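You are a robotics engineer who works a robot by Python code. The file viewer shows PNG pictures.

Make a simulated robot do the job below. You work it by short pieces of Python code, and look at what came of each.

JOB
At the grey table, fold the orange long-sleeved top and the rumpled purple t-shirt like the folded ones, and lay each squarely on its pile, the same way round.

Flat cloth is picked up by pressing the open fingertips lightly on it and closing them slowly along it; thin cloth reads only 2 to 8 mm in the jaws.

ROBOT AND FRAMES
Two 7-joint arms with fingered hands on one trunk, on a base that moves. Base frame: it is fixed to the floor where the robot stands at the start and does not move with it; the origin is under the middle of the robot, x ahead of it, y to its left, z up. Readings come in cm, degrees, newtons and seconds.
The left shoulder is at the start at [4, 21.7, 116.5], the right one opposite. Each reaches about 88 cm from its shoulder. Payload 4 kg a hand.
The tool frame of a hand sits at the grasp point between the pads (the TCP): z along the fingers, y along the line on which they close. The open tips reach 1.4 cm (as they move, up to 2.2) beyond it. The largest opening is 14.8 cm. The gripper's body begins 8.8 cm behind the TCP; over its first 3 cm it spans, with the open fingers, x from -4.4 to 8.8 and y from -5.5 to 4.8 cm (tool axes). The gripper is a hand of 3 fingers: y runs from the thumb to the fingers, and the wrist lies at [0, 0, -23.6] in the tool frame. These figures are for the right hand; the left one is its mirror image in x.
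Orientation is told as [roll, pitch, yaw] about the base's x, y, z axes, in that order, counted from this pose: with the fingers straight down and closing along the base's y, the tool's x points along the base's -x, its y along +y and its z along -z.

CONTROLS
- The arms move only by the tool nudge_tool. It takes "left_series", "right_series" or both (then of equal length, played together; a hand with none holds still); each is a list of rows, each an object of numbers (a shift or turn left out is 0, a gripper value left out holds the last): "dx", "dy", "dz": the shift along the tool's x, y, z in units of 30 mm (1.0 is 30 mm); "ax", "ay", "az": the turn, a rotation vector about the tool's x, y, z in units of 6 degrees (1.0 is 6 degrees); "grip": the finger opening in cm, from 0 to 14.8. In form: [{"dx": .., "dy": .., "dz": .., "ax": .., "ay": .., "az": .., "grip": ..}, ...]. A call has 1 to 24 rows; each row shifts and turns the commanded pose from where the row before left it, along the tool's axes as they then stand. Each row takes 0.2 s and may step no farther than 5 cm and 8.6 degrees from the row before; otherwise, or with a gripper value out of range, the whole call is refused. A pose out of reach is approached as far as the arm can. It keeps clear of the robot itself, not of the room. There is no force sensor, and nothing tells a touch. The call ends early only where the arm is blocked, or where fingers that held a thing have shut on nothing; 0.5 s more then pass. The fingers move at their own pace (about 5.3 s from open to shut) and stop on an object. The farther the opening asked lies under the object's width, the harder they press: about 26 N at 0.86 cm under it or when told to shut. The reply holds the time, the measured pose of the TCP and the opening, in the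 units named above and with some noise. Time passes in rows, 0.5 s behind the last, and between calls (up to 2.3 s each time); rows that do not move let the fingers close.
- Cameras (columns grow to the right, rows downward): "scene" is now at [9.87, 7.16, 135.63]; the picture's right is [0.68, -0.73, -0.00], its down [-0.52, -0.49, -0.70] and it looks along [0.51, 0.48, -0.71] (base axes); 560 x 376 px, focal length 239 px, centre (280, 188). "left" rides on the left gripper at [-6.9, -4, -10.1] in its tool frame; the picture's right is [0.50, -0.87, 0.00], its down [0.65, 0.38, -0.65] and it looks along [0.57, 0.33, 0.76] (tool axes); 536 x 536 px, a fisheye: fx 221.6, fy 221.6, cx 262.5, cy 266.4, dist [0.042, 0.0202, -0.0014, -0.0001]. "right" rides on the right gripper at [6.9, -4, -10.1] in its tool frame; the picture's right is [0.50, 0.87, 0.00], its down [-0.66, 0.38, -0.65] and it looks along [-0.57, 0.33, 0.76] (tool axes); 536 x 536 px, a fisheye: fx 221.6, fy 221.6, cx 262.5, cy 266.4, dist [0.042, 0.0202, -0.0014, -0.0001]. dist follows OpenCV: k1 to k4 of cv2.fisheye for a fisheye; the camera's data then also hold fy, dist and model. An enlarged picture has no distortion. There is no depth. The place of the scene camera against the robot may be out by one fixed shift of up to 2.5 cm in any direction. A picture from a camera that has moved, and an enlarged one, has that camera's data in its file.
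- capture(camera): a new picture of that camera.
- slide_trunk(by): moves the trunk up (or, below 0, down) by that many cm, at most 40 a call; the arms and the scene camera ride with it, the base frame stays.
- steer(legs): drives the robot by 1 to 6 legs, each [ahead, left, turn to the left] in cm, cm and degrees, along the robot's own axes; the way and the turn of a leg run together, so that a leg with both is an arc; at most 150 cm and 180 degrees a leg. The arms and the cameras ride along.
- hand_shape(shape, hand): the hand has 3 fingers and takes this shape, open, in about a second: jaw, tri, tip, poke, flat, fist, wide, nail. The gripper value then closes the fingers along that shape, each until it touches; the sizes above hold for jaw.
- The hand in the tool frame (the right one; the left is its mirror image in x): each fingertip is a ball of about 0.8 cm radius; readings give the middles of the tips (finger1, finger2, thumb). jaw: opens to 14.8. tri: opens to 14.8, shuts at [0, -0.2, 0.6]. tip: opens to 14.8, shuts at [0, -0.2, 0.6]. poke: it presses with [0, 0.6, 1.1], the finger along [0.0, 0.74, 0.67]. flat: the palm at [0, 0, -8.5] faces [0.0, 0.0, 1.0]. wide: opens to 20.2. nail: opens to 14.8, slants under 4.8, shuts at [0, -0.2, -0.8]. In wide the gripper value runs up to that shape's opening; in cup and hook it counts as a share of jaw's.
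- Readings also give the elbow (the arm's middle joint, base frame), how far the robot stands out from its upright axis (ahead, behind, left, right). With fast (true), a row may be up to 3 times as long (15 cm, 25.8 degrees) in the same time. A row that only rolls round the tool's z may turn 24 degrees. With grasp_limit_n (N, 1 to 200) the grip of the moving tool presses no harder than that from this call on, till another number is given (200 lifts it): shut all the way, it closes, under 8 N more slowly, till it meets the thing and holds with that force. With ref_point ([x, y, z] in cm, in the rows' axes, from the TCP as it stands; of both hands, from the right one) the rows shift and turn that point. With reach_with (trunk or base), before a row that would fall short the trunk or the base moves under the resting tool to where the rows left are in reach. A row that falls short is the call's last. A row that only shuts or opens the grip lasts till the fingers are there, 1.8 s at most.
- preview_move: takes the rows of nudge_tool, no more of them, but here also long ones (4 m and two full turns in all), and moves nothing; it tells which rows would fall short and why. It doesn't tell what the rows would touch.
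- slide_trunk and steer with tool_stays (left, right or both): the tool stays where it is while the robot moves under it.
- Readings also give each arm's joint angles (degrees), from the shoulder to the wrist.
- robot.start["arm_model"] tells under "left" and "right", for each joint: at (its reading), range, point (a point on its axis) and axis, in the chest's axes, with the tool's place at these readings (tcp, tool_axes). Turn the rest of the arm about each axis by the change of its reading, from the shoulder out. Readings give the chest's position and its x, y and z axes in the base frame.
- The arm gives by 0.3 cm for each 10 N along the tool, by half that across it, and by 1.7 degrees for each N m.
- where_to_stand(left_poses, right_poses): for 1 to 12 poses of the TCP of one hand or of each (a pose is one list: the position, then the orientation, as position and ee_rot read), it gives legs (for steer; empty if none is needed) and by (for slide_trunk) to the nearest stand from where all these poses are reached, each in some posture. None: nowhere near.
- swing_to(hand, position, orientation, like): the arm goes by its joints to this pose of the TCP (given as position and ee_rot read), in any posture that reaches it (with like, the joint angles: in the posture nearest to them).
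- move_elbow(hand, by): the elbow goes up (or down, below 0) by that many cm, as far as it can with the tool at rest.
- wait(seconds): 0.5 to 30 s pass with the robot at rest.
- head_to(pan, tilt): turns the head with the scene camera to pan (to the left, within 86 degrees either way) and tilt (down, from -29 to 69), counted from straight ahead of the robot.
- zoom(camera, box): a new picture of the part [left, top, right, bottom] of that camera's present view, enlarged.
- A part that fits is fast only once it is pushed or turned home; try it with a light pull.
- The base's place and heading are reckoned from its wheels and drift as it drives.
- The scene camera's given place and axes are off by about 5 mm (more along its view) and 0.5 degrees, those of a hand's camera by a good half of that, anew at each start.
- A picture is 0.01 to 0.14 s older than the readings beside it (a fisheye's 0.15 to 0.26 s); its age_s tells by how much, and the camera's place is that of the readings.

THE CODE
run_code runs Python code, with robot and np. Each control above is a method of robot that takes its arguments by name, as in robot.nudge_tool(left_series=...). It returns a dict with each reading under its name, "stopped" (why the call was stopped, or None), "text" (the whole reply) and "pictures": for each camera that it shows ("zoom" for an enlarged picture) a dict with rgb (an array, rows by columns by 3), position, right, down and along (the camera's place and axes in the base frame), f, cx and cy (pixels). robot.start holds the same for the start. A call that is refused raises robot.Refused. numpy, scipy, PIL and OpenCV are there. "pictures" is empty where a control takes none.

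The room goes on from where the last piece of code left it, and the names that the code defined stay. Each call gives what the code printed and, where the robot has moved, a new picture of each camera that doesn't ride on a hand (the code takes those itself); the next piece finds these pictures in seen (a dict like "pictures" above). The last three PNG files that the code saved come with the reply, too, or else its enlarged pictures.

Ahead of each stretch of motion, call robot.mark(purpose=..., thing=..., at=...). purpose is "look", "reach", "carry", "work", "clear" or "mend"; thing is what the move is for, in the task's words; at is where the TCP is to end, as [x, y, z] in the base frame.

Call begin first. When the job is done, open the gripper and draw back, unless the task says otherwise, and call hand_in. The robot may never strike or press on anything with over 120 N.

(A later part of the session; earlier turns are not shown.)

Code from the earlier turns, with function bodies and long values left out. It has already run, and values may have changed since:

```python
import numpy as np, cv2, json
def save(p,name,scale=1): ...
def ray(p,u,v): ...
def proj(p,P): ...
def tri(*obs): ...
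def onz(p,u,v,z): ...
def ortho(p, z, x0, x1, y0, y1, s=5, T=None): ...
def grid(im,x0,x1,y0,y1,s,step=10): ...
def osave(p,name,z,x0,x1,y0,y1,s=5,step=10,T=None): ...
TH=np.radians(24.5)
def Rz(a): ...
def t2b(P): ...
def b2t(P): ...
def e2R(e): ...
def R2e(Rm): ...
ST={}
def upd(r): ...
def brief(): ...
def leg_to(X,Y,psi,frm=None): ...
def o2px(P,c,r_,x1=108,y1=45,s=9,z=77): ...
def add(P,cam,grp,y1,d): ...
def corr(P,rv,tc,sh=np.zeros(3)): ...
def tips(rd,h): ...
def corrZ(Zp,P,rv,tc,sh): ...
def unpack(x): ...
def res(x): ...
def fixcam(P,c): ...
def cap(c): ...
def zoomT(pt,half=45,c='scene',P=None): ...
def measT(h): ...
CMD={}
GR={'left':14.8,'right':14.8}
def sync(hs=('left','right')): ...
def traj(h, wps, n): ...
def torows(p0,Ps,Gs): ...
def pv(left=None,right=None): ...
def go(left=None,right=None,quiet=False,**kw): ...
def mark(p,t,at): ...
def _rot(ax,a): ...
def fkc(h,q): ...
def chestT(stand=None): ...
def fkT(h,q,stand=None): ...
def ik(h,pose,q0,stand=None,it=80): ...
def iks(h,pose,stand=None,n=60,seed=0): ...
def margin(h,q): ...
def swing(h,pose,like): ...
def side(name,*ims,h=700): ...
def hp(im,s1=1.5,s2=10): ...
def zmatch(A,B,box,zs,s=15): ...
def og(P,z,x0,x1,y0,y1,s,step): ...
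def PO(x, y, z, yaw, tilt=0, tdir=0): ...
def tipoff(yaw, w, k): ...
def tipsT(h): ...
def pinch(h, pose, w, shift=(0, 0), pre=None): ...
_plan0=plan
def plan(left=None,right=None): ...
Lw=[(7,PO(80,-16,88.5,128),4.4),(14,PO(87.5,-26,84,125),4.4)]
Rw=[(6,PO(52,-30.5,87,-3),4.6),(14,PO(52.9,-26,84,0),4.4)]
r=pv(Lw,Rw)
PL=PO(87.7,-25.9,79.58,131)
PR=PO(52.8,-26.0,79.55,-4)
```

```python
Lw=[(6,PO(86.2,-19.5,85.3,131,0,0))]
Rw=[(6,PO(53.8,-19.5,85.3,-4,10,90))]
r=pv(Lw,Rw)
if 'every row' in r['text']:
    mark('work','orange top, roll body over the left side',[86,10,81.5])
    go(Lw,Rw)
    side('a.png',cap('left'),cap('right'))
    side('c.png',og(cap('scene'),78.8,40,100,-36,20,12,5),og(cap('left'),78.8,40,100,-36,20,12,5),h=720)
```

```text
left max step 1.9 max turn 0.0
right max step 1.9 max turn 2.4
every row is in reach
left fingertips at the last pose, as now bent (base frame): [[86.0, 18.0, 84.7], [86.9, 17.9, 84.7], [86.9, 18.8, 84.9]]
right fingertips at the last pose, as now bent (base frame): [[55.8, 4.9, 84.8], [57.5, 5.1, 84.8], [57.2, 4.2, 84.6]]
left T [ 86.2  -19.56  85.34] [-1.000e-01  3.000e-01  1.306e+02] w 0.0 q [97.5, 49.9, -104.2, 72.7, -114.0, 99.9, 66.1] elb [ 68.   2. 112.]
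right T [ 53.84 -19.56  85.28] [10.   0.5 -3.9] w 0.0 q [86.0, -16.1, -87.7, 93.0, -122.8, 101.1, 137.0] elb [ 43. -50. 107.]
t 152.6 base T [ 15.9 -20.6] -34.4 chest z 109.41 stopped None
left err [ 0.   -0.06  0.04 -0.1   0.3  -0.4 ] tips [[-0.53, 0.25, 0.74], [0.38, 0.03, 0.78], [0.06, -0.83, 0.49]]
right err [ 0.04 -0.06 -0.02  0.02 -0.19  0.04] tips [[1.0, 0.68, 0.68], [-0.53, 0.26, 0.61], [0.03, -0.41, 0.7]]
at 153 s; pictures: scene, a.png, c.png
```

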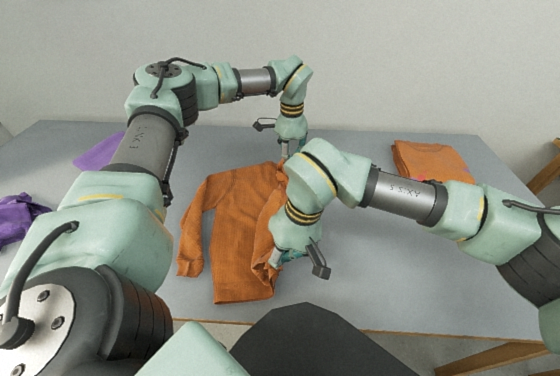

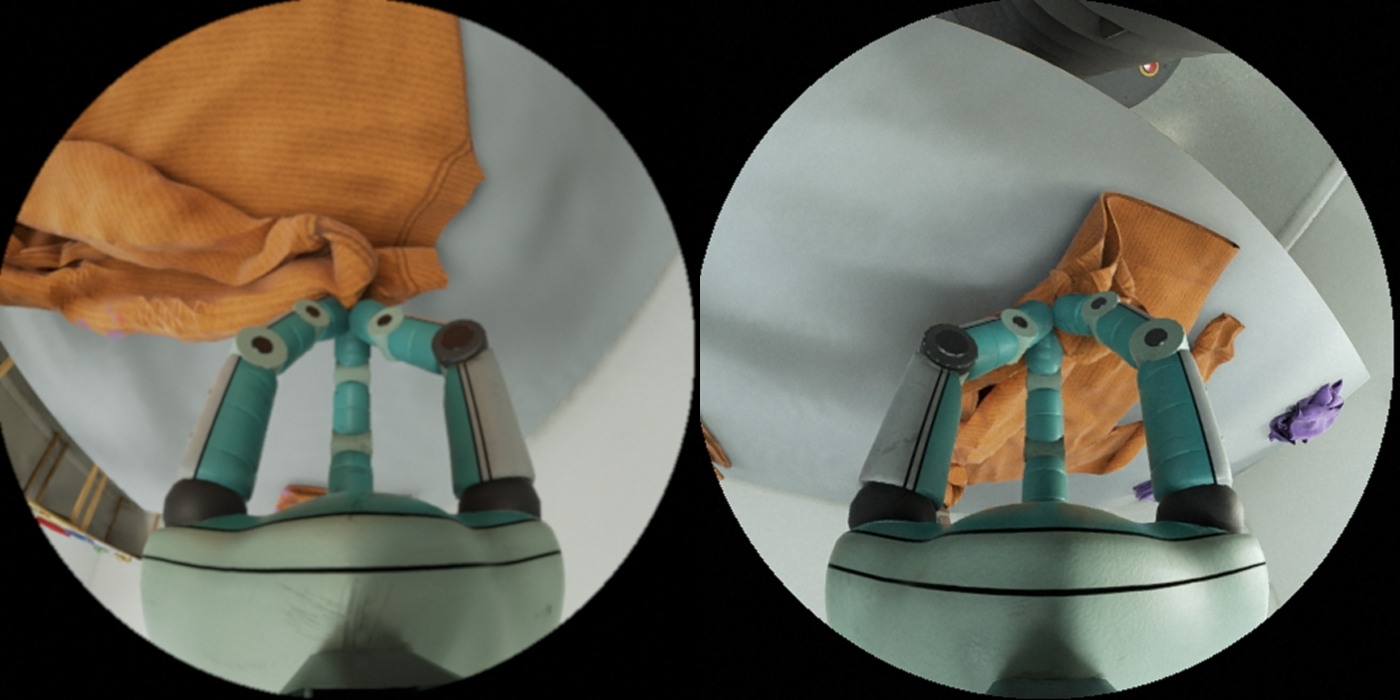

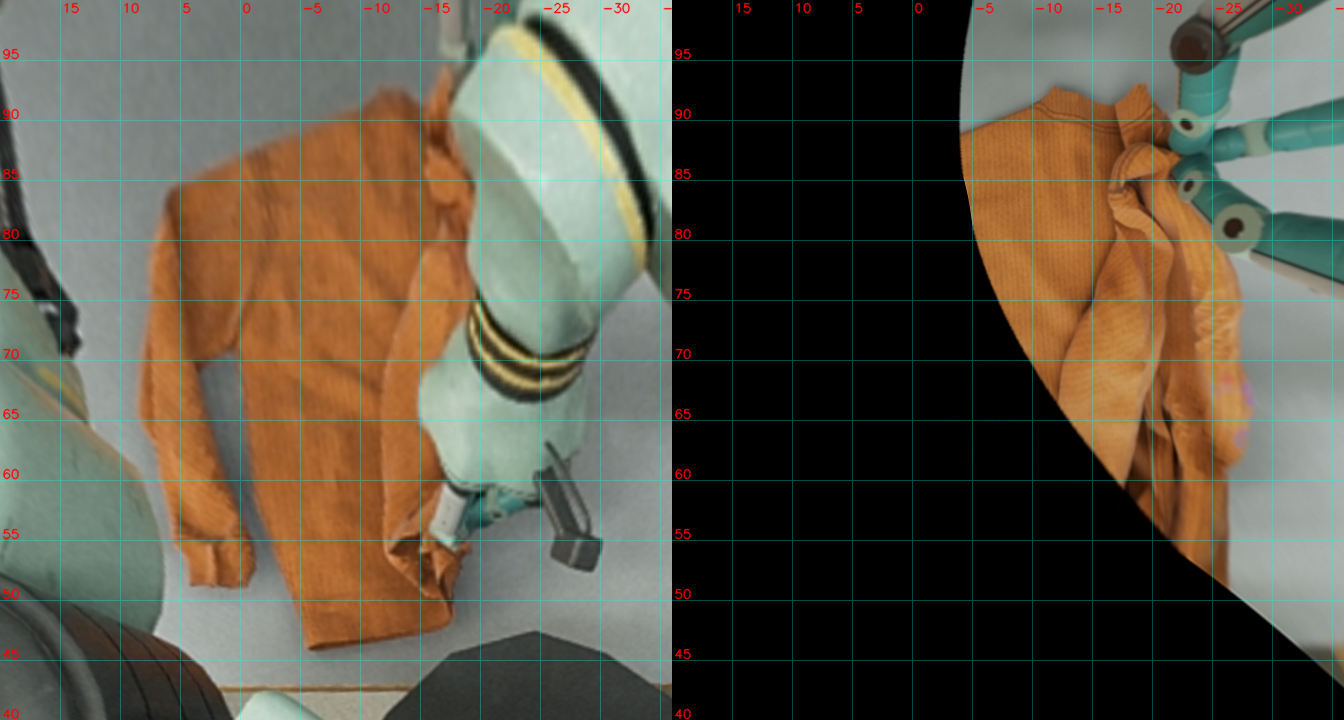

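```python
Lw=[(9,PO(85.8,-8.3,94.8,128,30,-20))]
Rw=[(9,PO(53.3,-8.0,94.8,-4,36,85))]
r=pv(Lw,Rw)
stand=(18,1,0,109.4)
for h,W in(('left',Lw),('right',Rw)):
    q,ok=ik(h,W[-1][1],ST[h+'_joint angles']); print(h,q.round(0),ok)
    q,ok=ik(h,W[-1][1],q,stand); print(h,q.round(0),ok)
if 'every row' in r['text']:
    go(Lw,Rw)
    side('a.png',cap('left'),cap('right'))
    side('c.png',og(cap('scene'),78.8,40,100,-26,20,12,5),zoomT([65,-5,85],100),h=720)
```

```text
left max step 2.4 max turn 5.0
right max step 2.5 max turn 4.3
every row is in reach
left fingertips at the last pose, as now bent (base frame): [[81.4, 28.0, 94.0], [82.2, 27.9, 94.4], [82.1, 28.7, 94.7]]
right fingertips at the last pose, as now bent (base frame): [[50.6, 15.3, 94.7], [52.2, 15.5, 94.5], [51.8, 14.8, 94.1]]
left [ 109.   80. -101.  108. -131.   88.   77.] True
left [  98.   -2.  -95.   59. -123.   80.   80.] True
right [  79.  -21.  -72.   94. -122.   91.  144.] True
right [  68.   48.  -51.  137. -113.   95.  151.] True
left T [85.76 -8.35 94.86] [-17.1  25.  124. ] w 0.23 q [107.7, 79.9, -98.7, 109.1, -132.0, 89.9, 76.5] elb [ 59.  19. 112.]
right T [53.28 -8.06 94.86] [36.2 -0.8 -4.2] w 0.0 q [78.8, -20.6, -72.0, 95.2, -122.4, 91.2, 144.9] elb [ 43. -47. 104.]
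t 155.1 base T [ 15.9 -20.6] -34.3 chest z 109.41 stopped None
left err [-0.04 -0.05  0.06 -0.09 -0.09 -0.19] tips [[-0.58, 0.36, 0.54], [0.62, 0.29, 0.63], [0.02, -1.0, 0.49]]
right err [-0.02 -0.06  0.06  0.2  -0.21 -0.01] tips [[1.0, 0.68, 0.68], [-0.53, 0.26, 0.61], [0.03, -0.41, 0.7]]
at 156 s; pictures: scene, a.png, c.png
```

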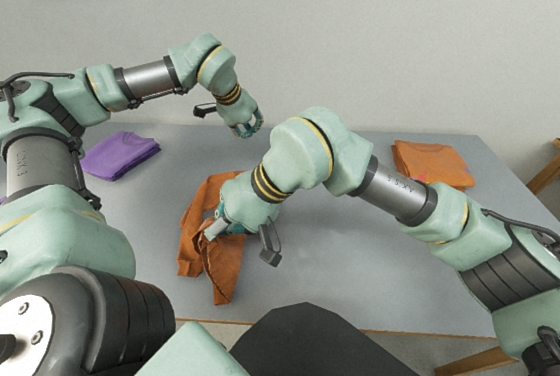

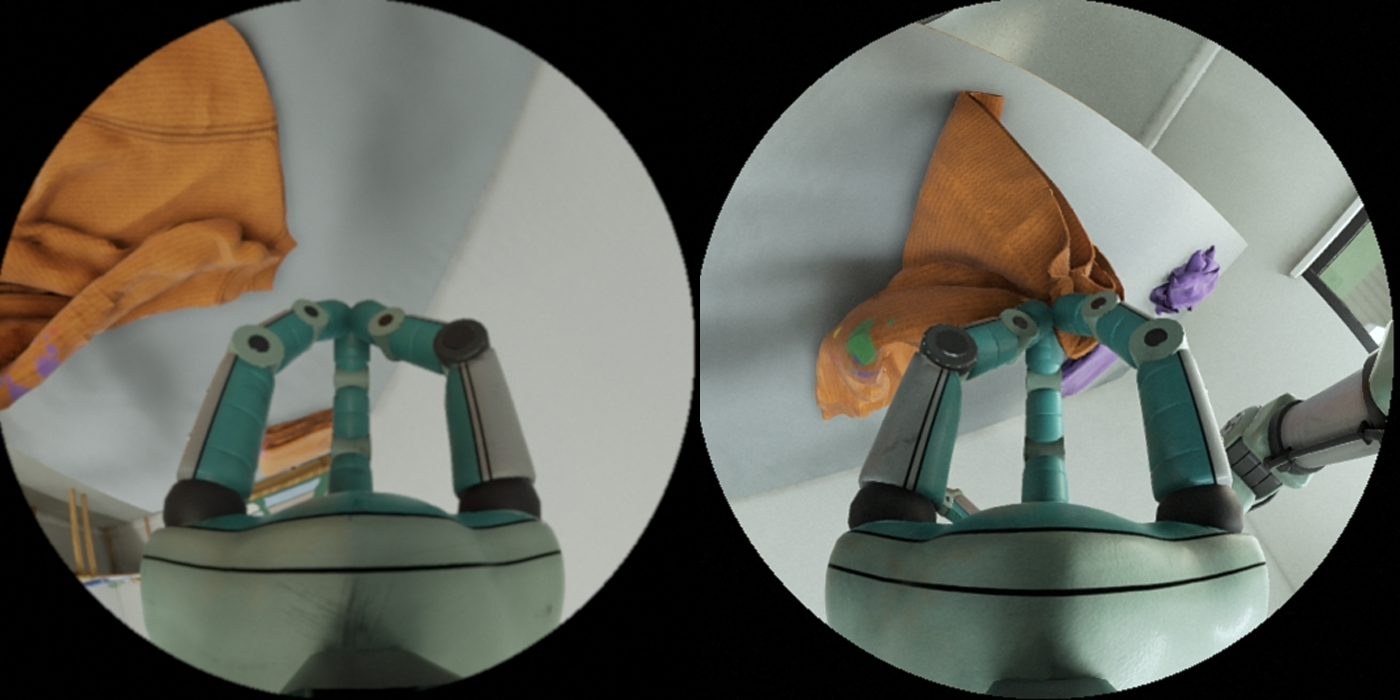

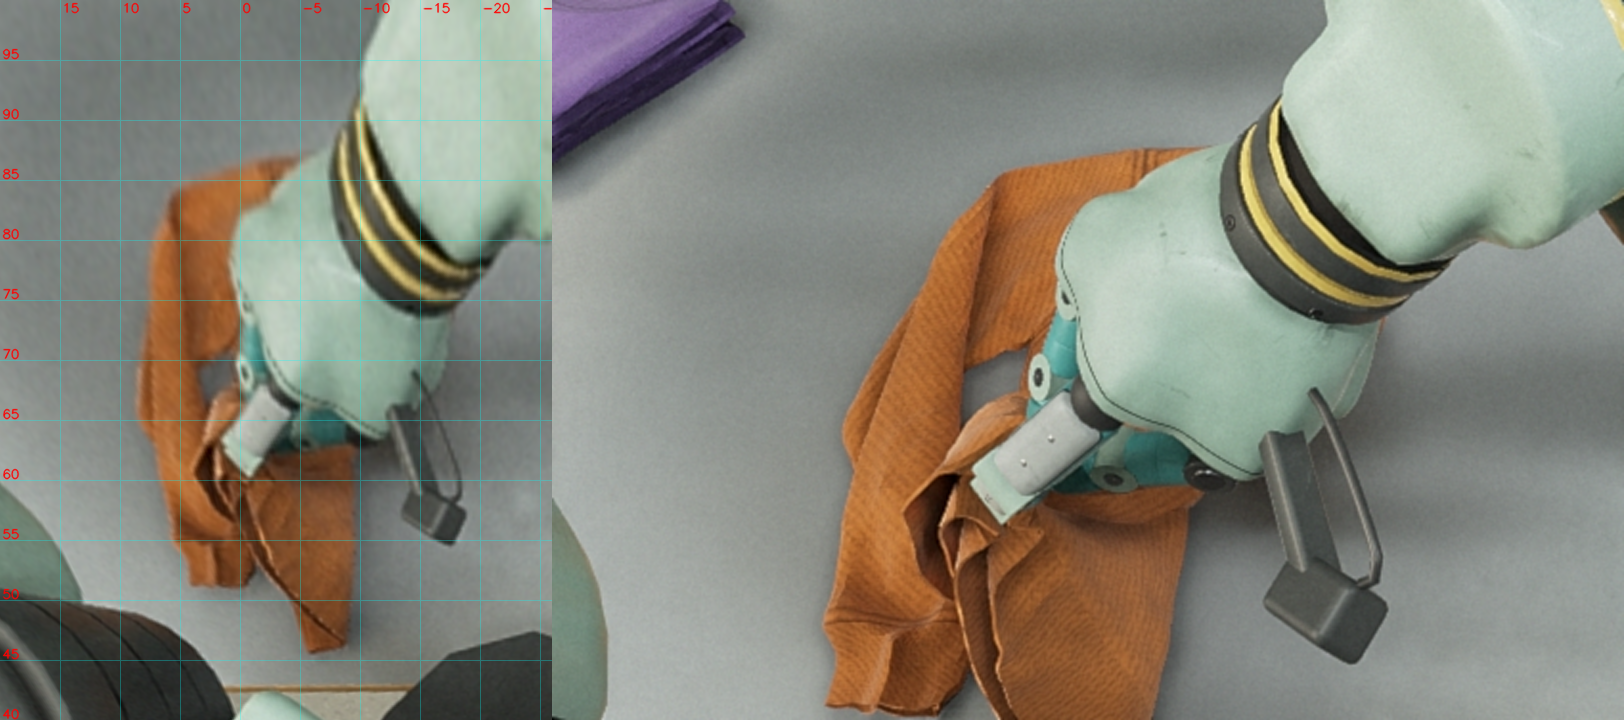

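```python
Za=zoomT([82,-11,80],110,'left'); Zb=zoomT([80,-12,80],70,'right')
side('a.png',Za,Zb,h=800)
side('b.png',og(cap('left'),80,64,96,-24,8,22,2),og(cap('right'),80,64,96,-24,8,22,2),h=704)
```

```text
at 156 s; pictures: a.png, b.png
```

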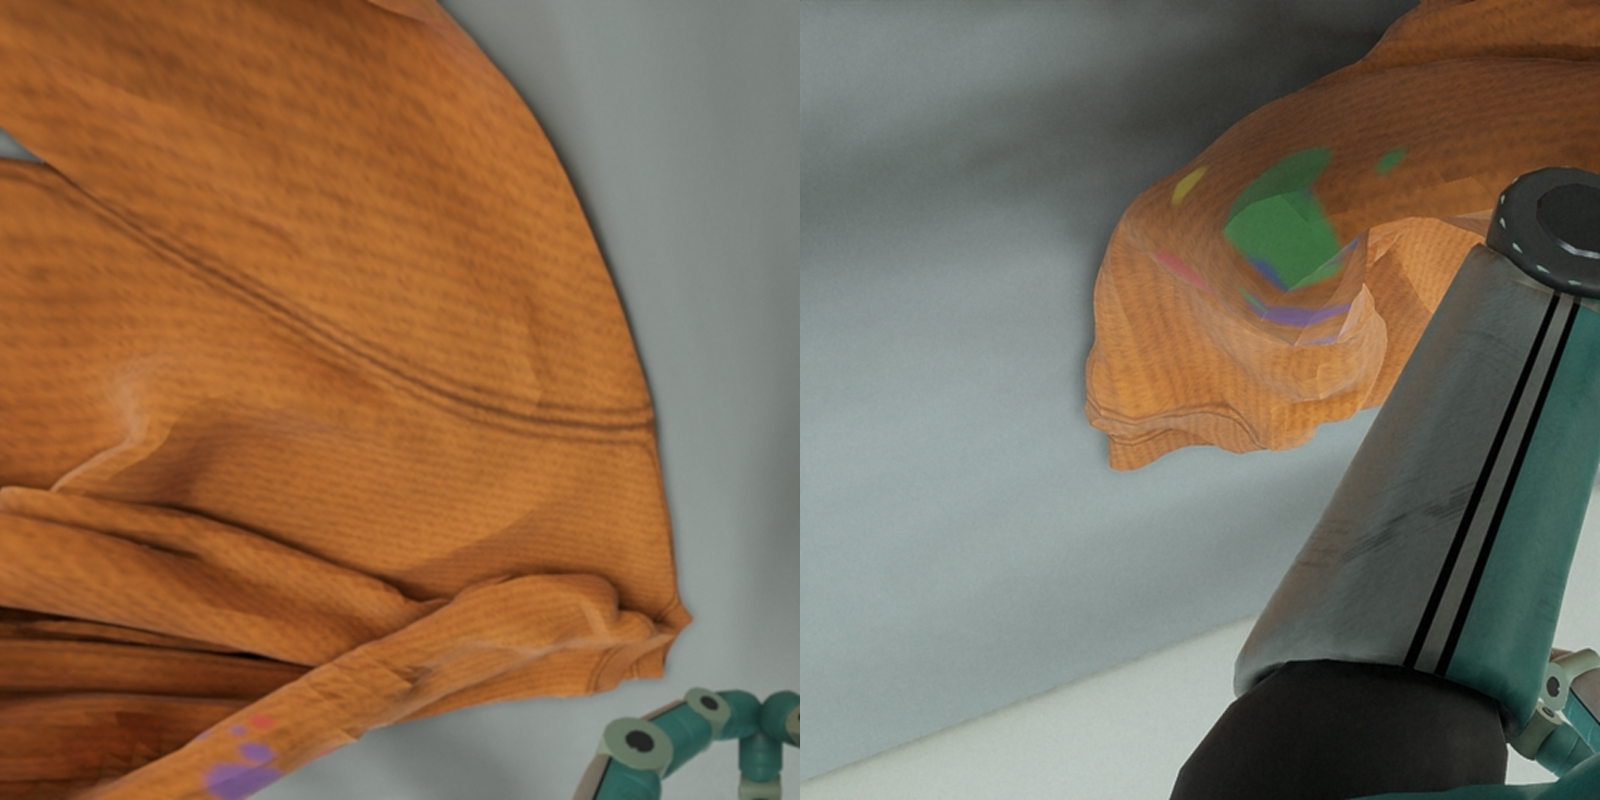

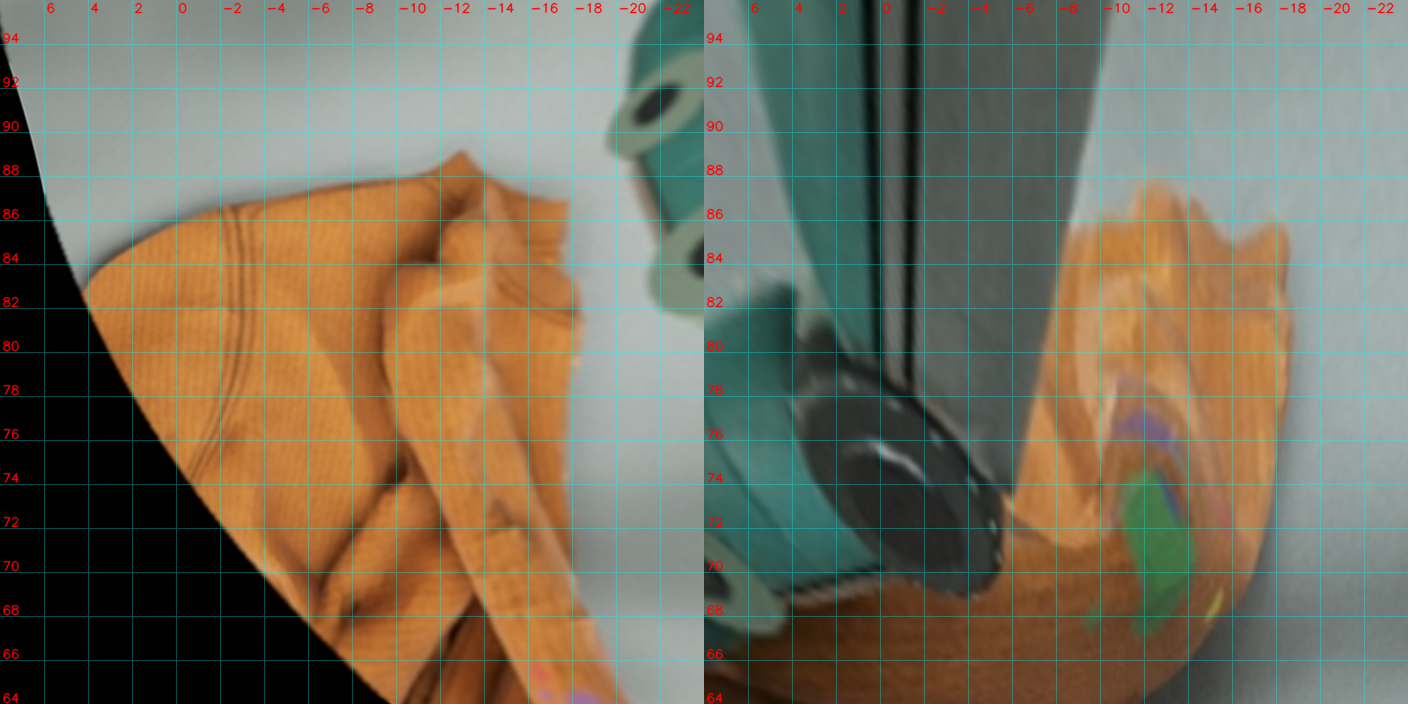

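```python
La=cap('left')
mark('mend','orange top, dropped shoulder corner',[81.5,-11.3,85.5])
GR['left']=0
go([(1,list(CMD['left']),6.4),(11,PO(81.5,-11.3,85.8,165),6.4)])
Lb=cap('left'); Zc=zoomT([82,-11,80],110,'left')
side('a.png',Za,Zc,h=800)
side('b.png',og(Zc,80,72,92,-22,-2,30,2),og(Zc,81,72,92,-22,-2,30,2),h=600)
```

```text
left T [ 81.49 -11.3   85.87] [-1.000e-01  0.000e+00  1.647e+02] w 6.5 q [97.9, 65.5, -100.7, 91.7, -120.0, 104.4, 102.1] elb [ 65.  11. 111.]
right T [53.26 -8.05 94.85] [36.2 -0.8 -4.2] w 0.0 q [78.7, -20.6, -72.1, 95.3, -122.4, 91.2, 145.0] elb [ 43. -47. 104.]
t 158.9 base T [ 15.9 -20.6] -34.3 chest z 109.45 stopped None
left err [-0.01 -0.    0.07 -0.1   0.   -0.3 ] tips [[-3.5, 2.03, 0.66], [3.49, 1.97, 0.59], [-0.01, -4.02, 0.49]]
at 159 s; pictures: scene, a.png, b.png
```

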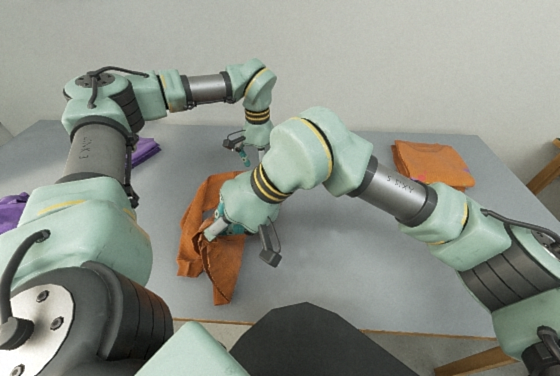

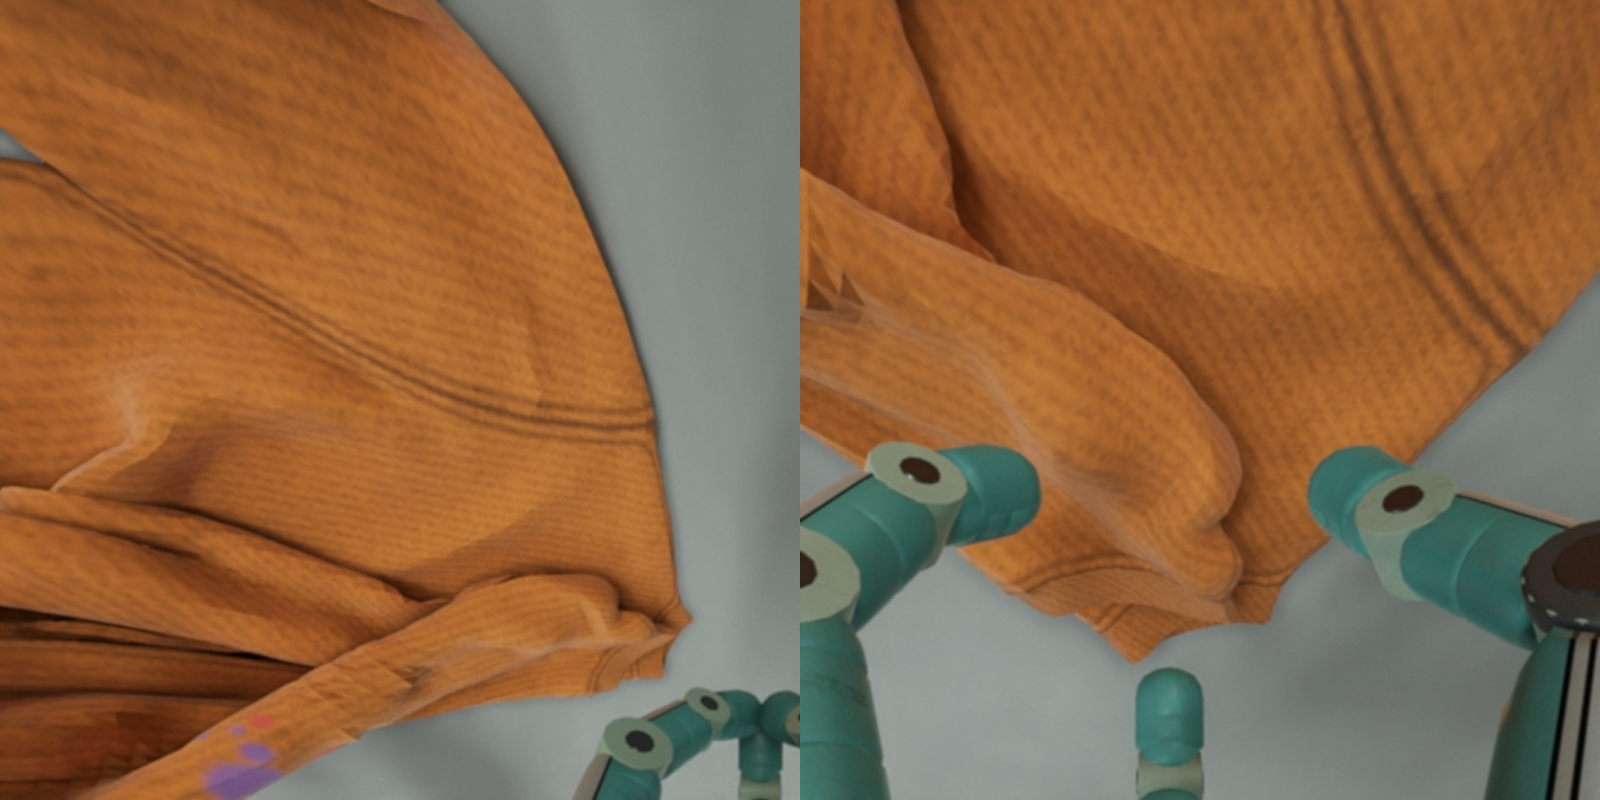

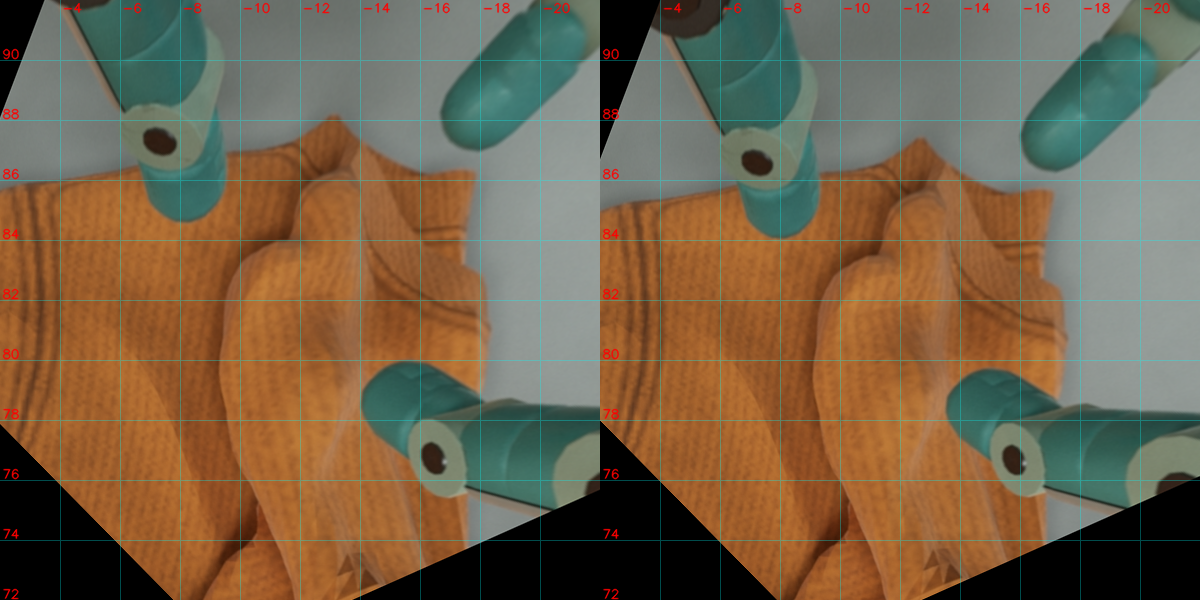

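```python
def triT(*obs):
    X,e=tri(*obs); return b2t(X).round(1),e
k=np.asarray(Za['rgb']).shape[0]/800
for a,b in [((620,607),(422,522)),((692,620),(470,622)),((665,677),(335,662)),((655,628),(425,598)),((595,692),(222,595)),((435,602),(200,262))]:
    print(triT((Za,a[0]*k,a[1]*k),(Zc,b[0]*k,b[1]*k)))
def sweep(Ps,box,zs,s=10,win=1.2):
    best=None; sc=[]
    for z in zs:
        G=[hp(ortho(P,z,*box,s,t2b),0.7,s*0.8) for P in Ps]; t=0
        f=lambda a:cv2.GaussianBlur(a,(0,0),win*s/2)
        for g in G[1:]: t=t+f(G[0]*g)/np.sqrt(f(G[0]**2)*f(g**2)+1e-2)
        sc.append(t/(len(G)-1))
    sc=np.array(sc); return np.array(zs)[sc.argmax(0)],sc.max(0)
H,Q=sweep([Zc,Za],(72,90,-20,-4),np.arange(77.5,85,.2),10,1.6)
np.set_printoptions(linewidth=220,suppress=True)
print('Y   ',np.arange(-4.5,-20,-1))
for i in range(5,180,10): print(90-i/10,np.where(Q[i,5::10]>.5,H[i,5::10],0).round(1))
```

```text
(array([ 84.2, -11.7,  79.9]), [0.08, 0.08])
(array([ 89.7, -14. ,  78.3]), [0.2, 0.2])
(array([ 87.6, -19.3,  78.2]), [0.22, 0.22])
(array([ 86.5, -13.5,  79.9]), [0.02, 0.02])
(array([ 81.7, -18.5,  79.6]), [0.13, 0.13])
(array([ 75.3, -10.3,  80.6]), [0.02, 0.02])
Y    [ -4.5  -5.5  -6.5  -7.5  -8.5  -9.5 -10.5 -11.5 -12.5 -13.5 -14.5 -15.5 -16.5 -17.5 -18.5 -19.5]
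89.5 [77.5  0.   0.   0.   0.   0.  77.5 77.5 77.5 77.7 83.3 83.1 77.5 77.5  0.   0. ]
88.5 [77.5 77.5  0.   0.   0.   0.  77.5 77.5  0.  78.9  0.   0.   0.  77.5  0.   0. ]
87.5 [77.5 77.5  0.   0.   0.   0.   0.   0.  79.7 79.3  0.   0.   0.  77.5 77.5  0. ]
86.5 [77.5 77.5  0.   0.   0.   0.   0.  80.1 79.9 79.7  0.   0.   0.   0.  77.7 77.9]
85.5 [77.5 77.5 77.5  0.   0.  78.9 79.1 80.1 80.1 79.9  0.   0.   0.  78.1 78.1 78.3]
84.5 [78.7 78.7  0.   0.   0.  79.1 79.1 80.1 80.3 80.3  0.   0.   0.  81.5 80.7 79.7]
83.5 [ 0.   0.  78.7 78.7 79.5 79.3 79.3 80.1 80.3 80.5 80.3 82.3 82.5 81.7 81.3 80.3]
82.5 [77.5  0.  79.9 79.9 79.9 79.7 79.9 80.5 80.7 80.7 80.5 84.1 83.1 81.9 81.3 80.9]
81.5 [77.5 80.1 80.1 80.1 80.1 80.1 80.3 80.7 80.7 80.7 84.9 84.5 83.3 82.3 81.5 80.9]
80.5 [78.7 80.1 80.3 80.1 80.3 80.3 80.3 81.3 81.1 80.7  0.  84.7 83.5 82.5 81.5 79.3]
79.5 [78.9 80.1 80.3 80.3 80.5 80.5 80.5 81.7 81.3  0.   0.   0.   0.   0.   0.  78.1]
78.5 [78.9 80.1 80.1 80.1 80.7 80.9 80.9 81.9 81.5  0.   0.   0.   0.   0.   0.   0. ]
77.5 [ 0.  78.7 80.1 80.1 80.3 80.9 81.3 81.7 81.3  0.   0.   0.   0.   0.   0.   0. ]
76.5 [ 0.   0.  78.7 80.1 80.1 80.5 82.3 81.9 81.3  0.   0.   0.   0.   0.   0.   0. ]
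75.5 [ 0.   0.   0.  79.9 79.7 79.5 82.9 82.5  0.   0.   0.   0.   0.   0.   0.   0. ]
74.5 [ 0.   0.   0.   0.  79.3 79.3 79.3 82.3  0.   0.   0.   0.   0.   0.   0.   0. ]
73.5 [ 0.   0.   0.   0.  79.1 79.3 79.3  0.   0.   0.   0.   0.   0.   0.   0.   0. ]
72.5 [ 0.   0.   0.   0.  79.1 79.3 79.3  0.   0.   0.   0.   0.   0.   0.   0.   0. ]
at 159 s; pictures: none, as the robot has not moved
```

```python
P_=PO(81.2,-10.9,80.35,178)
go([(4,PO(81.2,-10.9,82.5,176),5.4),(7,P_,5.4)],quiet=True); print(tipsT('left'),measT('left').round(2))
A=zoomT([81,-11,79.5],110,'left')
go(pinch('left',P_,5.4,(-0.3,-1.0))); GR['left']=0
side('a.png',A,zoomT([81,-12,79.5],110,'left'))
```

```text
[[ 78.1 -12.5  79.8]
 [ 84.2 -12.8  79.9]
 [ 81.4  -7.3  79.9]] [ 81.22 -10.88  80.49  -0.2   -0.1  177.7 ]
left T [ 80.96 -11.79  80.47] [ -0.3   0.  177.8] w 0.05 q [89.1, 64.9, -98.2, 92.0, -120.8, 97.3, 119.9] elb [ 65.  11. 109.]
right T [53.25 -8.07 94.86] [36.2 -0.8 -4.2] w 0.0 q [78.7, -20.6, -72.1, 95.2, -122.4, 91.2, 145.0] elb [ 43. -47. 104.]
t 165.7 base T [ 15.9 -20.6] -34.3 chest z 109.45 stopped None
left err [ 0.06  0.11  0.12 -0.3   0.   -0.2 ] tips [[-1.0, 0.69, 0.66], [1.1, 0.73, 0.72], [0.0, -0.71, 0.61]]
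at 166 s; pictures: scene, a.png
```

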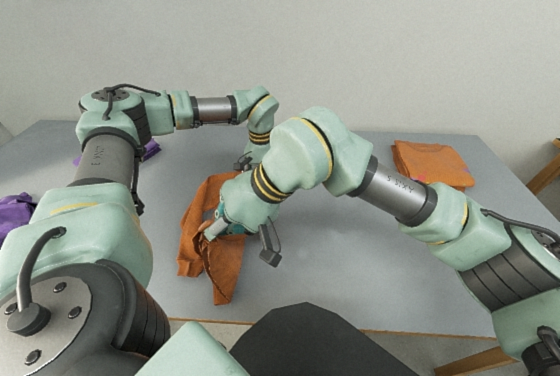

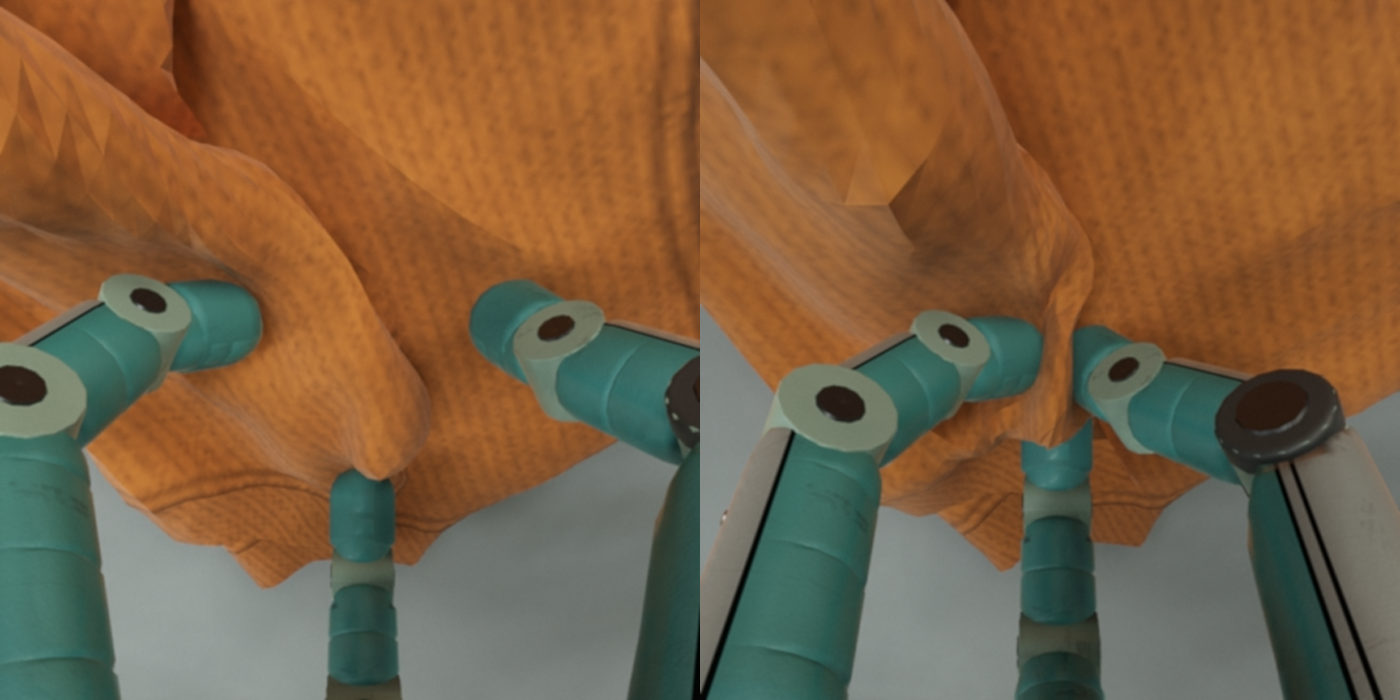

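```python
Lw=[(4,PO(82,-13,87,170,8,-20)),(10,PO(83.5,-9.7,95,150,28,-20))]
r=pv(Lw)
if 'every row' in r['text']:
    mark('work','orange top, roll body over the left side',[83.5,6,81.5])
    go(Lw)
    side('a.png',cap('left'),cap('right'))
    side('c.png',og(cap('scene'),78.8,40,100,-26,20,12,5),zoomT([70,-5,85],100),h=720)
```

```text
left max step 2.3 max turn 6.4
every row is in reach
left fingertips at the last pose, as now bent (base frame): [[79.4, 25.2, 94.0], [81.3, 25.0, 94.9], [80.4, 26.5, 94.6]]
left T [83.51 -9.71 95.02] [ -5.5  27.5 148.5] w 0.05 q [107.4, 78.8, -96.9, 112.6, -132.9, 95.0, 100.2] elb [ 60.  18. 112.]
right T [53.28 -8.09 94.85] [36.2 -0.8 -4.2] w 0.0 q [79.0, -20.6, -71.8, 95.1, -122.2, 91.3, 144.9] elb [ 43. -47. 104.]
t 170.9 base T [ 15.9 -20.6] -34.3 chest z 109.2 stopped None
left err [ 0.01 -0.01  0.02 -0.22 -0.04 -0.21] tips [[-0.9, 0.71, 0.51], [1.1, 0.73, 0.72], [0.0, -0.71, 0.61]]
at 172 s; pictures: scene, a.png, c.png
```

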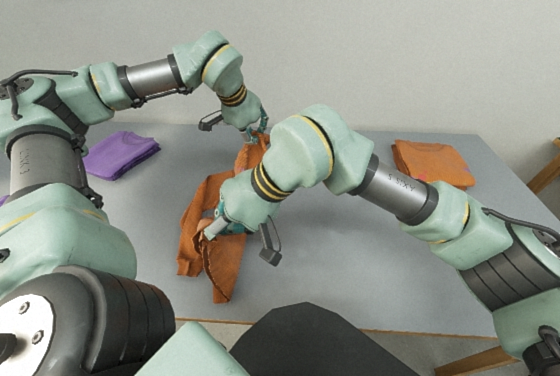

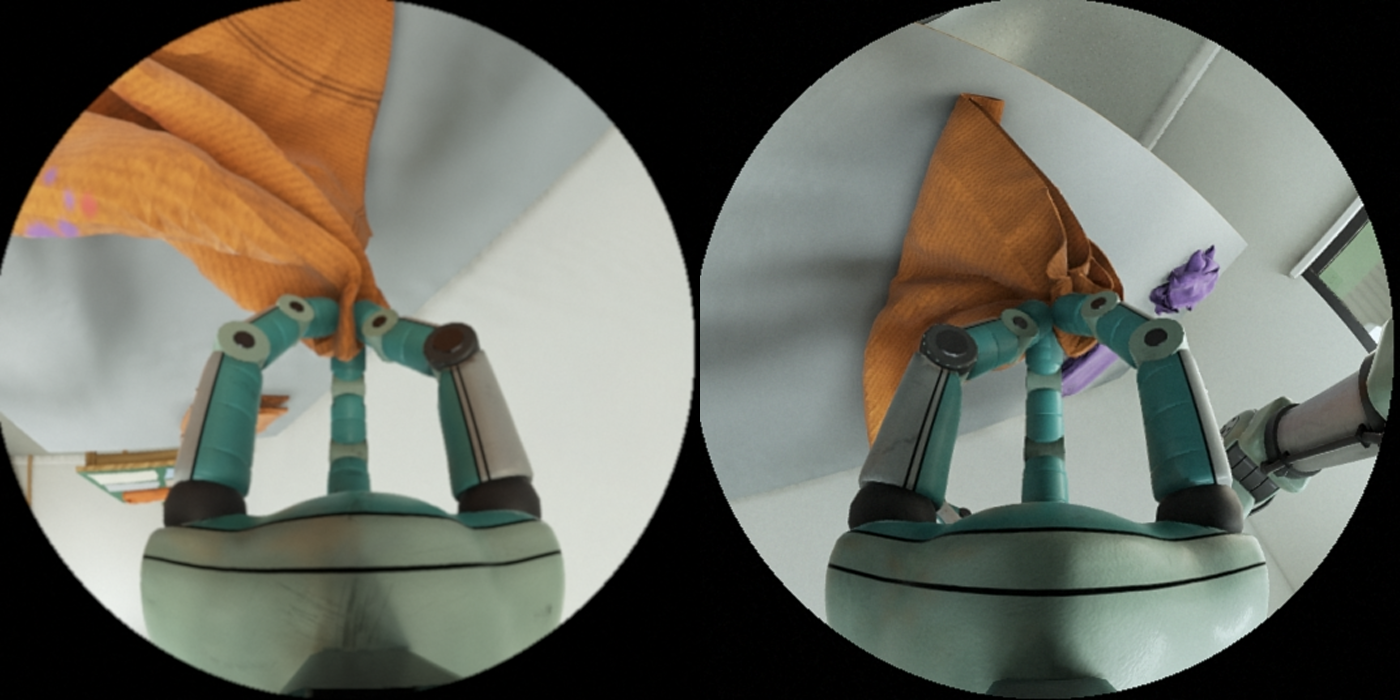

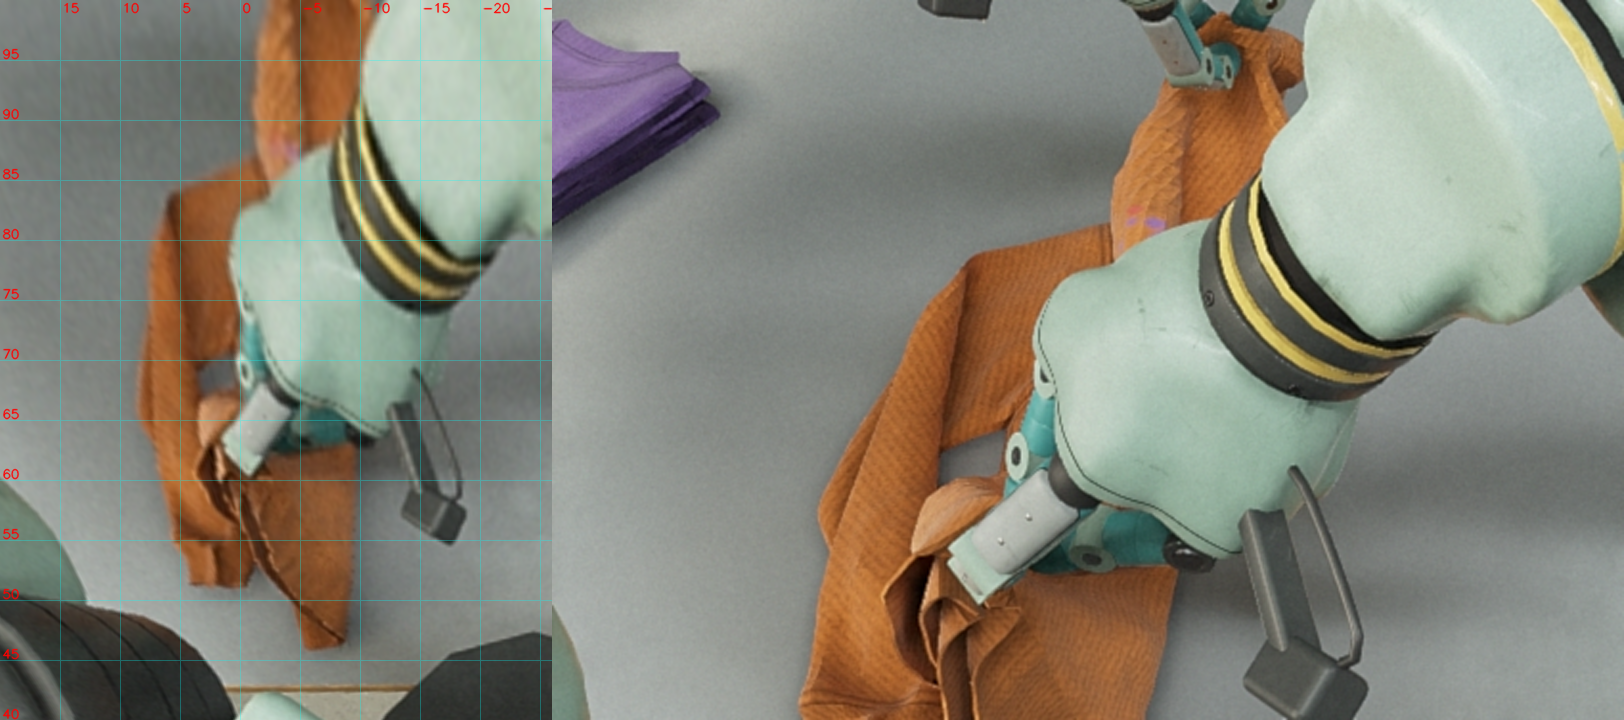

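```python
def drive(stops,**kw):
    frm=list(ST['robot x, y, heading']); legs=[]
    for X,Y,psi in stops:
        legs.append(leg_to(X,Y,psi,frm)); b=t2b([X,Y,0]); frm=[b[0],b[1],psi+np.degrees(TH)]
    r=upd(robot.steer(legs=legs,**kw)); 
    old=dict(CMD); sync()
    for h in CMD: CMD[h][5]+=360*np.round((old[h][5]-CMD[h][5])/360)
    brief(); return r
r=drive([(16.2,-10,-17),(17.7,-0.5,0)],tool_stays='both')
upd(robot.head_to(pan=0,tilt=45))
side('a.png',cap('left'),cap('right'))
side('c.png',og(cap('scene'),78.5,36,100,-30,30,12,5),h=760)
```

```text
left T [ 83.42 -10.49  95.08] [ -5.4  27.8 148.5] w 0.05 q [98.4, 0.0, -91.4, 65.5, -127.8, 86.1, 103.2] elb [ 58.  18. 115.]
right T [53.22 -8.7  94.81] [36.3 -0.5 -4.2] w 0.0 q [67.8, 44.6, -49.7, 137.8, -115.3, 98.1, 152.9] elb [ 48. -47. 101.]
t 177.5 base T [18.  -0.8] -0.1 chest z 109.35 stopped None
at 180 s; pictures: scene, a.png, c.png
```

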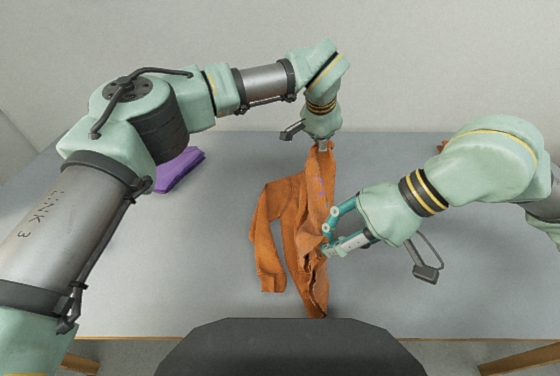

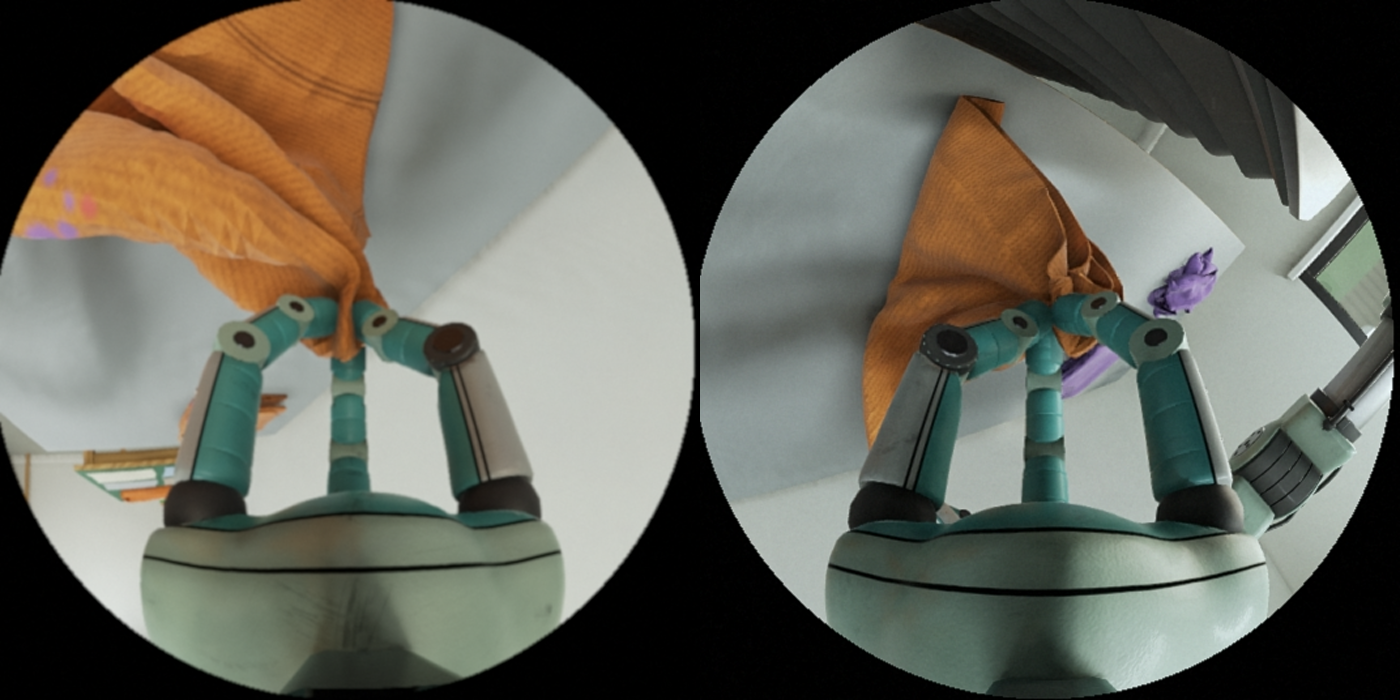

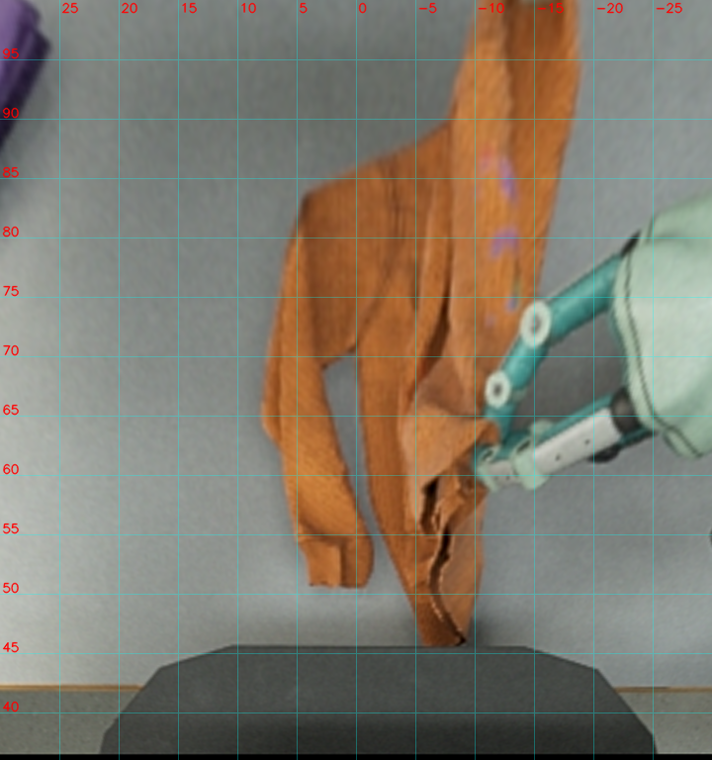

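```python
Lw=[(10,PO(83.4,5.0,81.4,160,12,-15))]
Rw=[(10,PO(52.8,6.6,81.4,-4,14,85))]
r=pv(Lw,Rw)
if 'every row' in r['text']:
    go(Lw,Rw)
    side('a.png',cap('left'),cap('right'))
    side('c.png',og(cap('scene'),79.3,40,100,-26,20,12,5),zoomT([68,-2,80],110),h=720)
```

```text
left max step 3.1 max turn 2.8
right max step 3.0 max turn 3.3
every row is in reach
left fingertips at the last pose, as now bent (base frame): [[73.0, 38.6, 80.6], [75.0, 38.8, 80.9], [73.8, 40.1, 80.8]]
right fingertips at the last pose, as now bent (base frame): [[44.0, 28.5, 80.9], [45.6, 28.7, 80.9], [45.3, 27.9, 80.7]]
left T [83.38  5.23 81.37] [ -0.9  12.1 159.9] w 0.05 q [87.8, 13.3, -95.4, 63.8, -122.5, 87.7, 96.5] elb [ 58.  26. 108.]
right T [52.79  6.83 81.38] [14.  -0.2 -3.9] w 0.0 q [72.6, 9.4, -81.6, 119.1, -143.3, 109.4, 165.0] elb [ 57. -26.  99.]
t 182.8 base T [18.  -0.8] -0.1 chest z 109.35 stopped None
left err [-0.02  0.23 -0.03  0.16  0.15  0.01] tips [[-0.98, 0.72, 0.61], [1.1, 0.73, 0.72], [0.0, -0.71, 0.61]]
right err [-0.01  0.23 -0.02  0.    0.04  0.13] tips [[1.0, 0.68, 0.68], [-0.53, 0.26, 0.61], [0.03, -0.41, 0.7]]
at 184 s; pictures: scene, a.png, c.png
```

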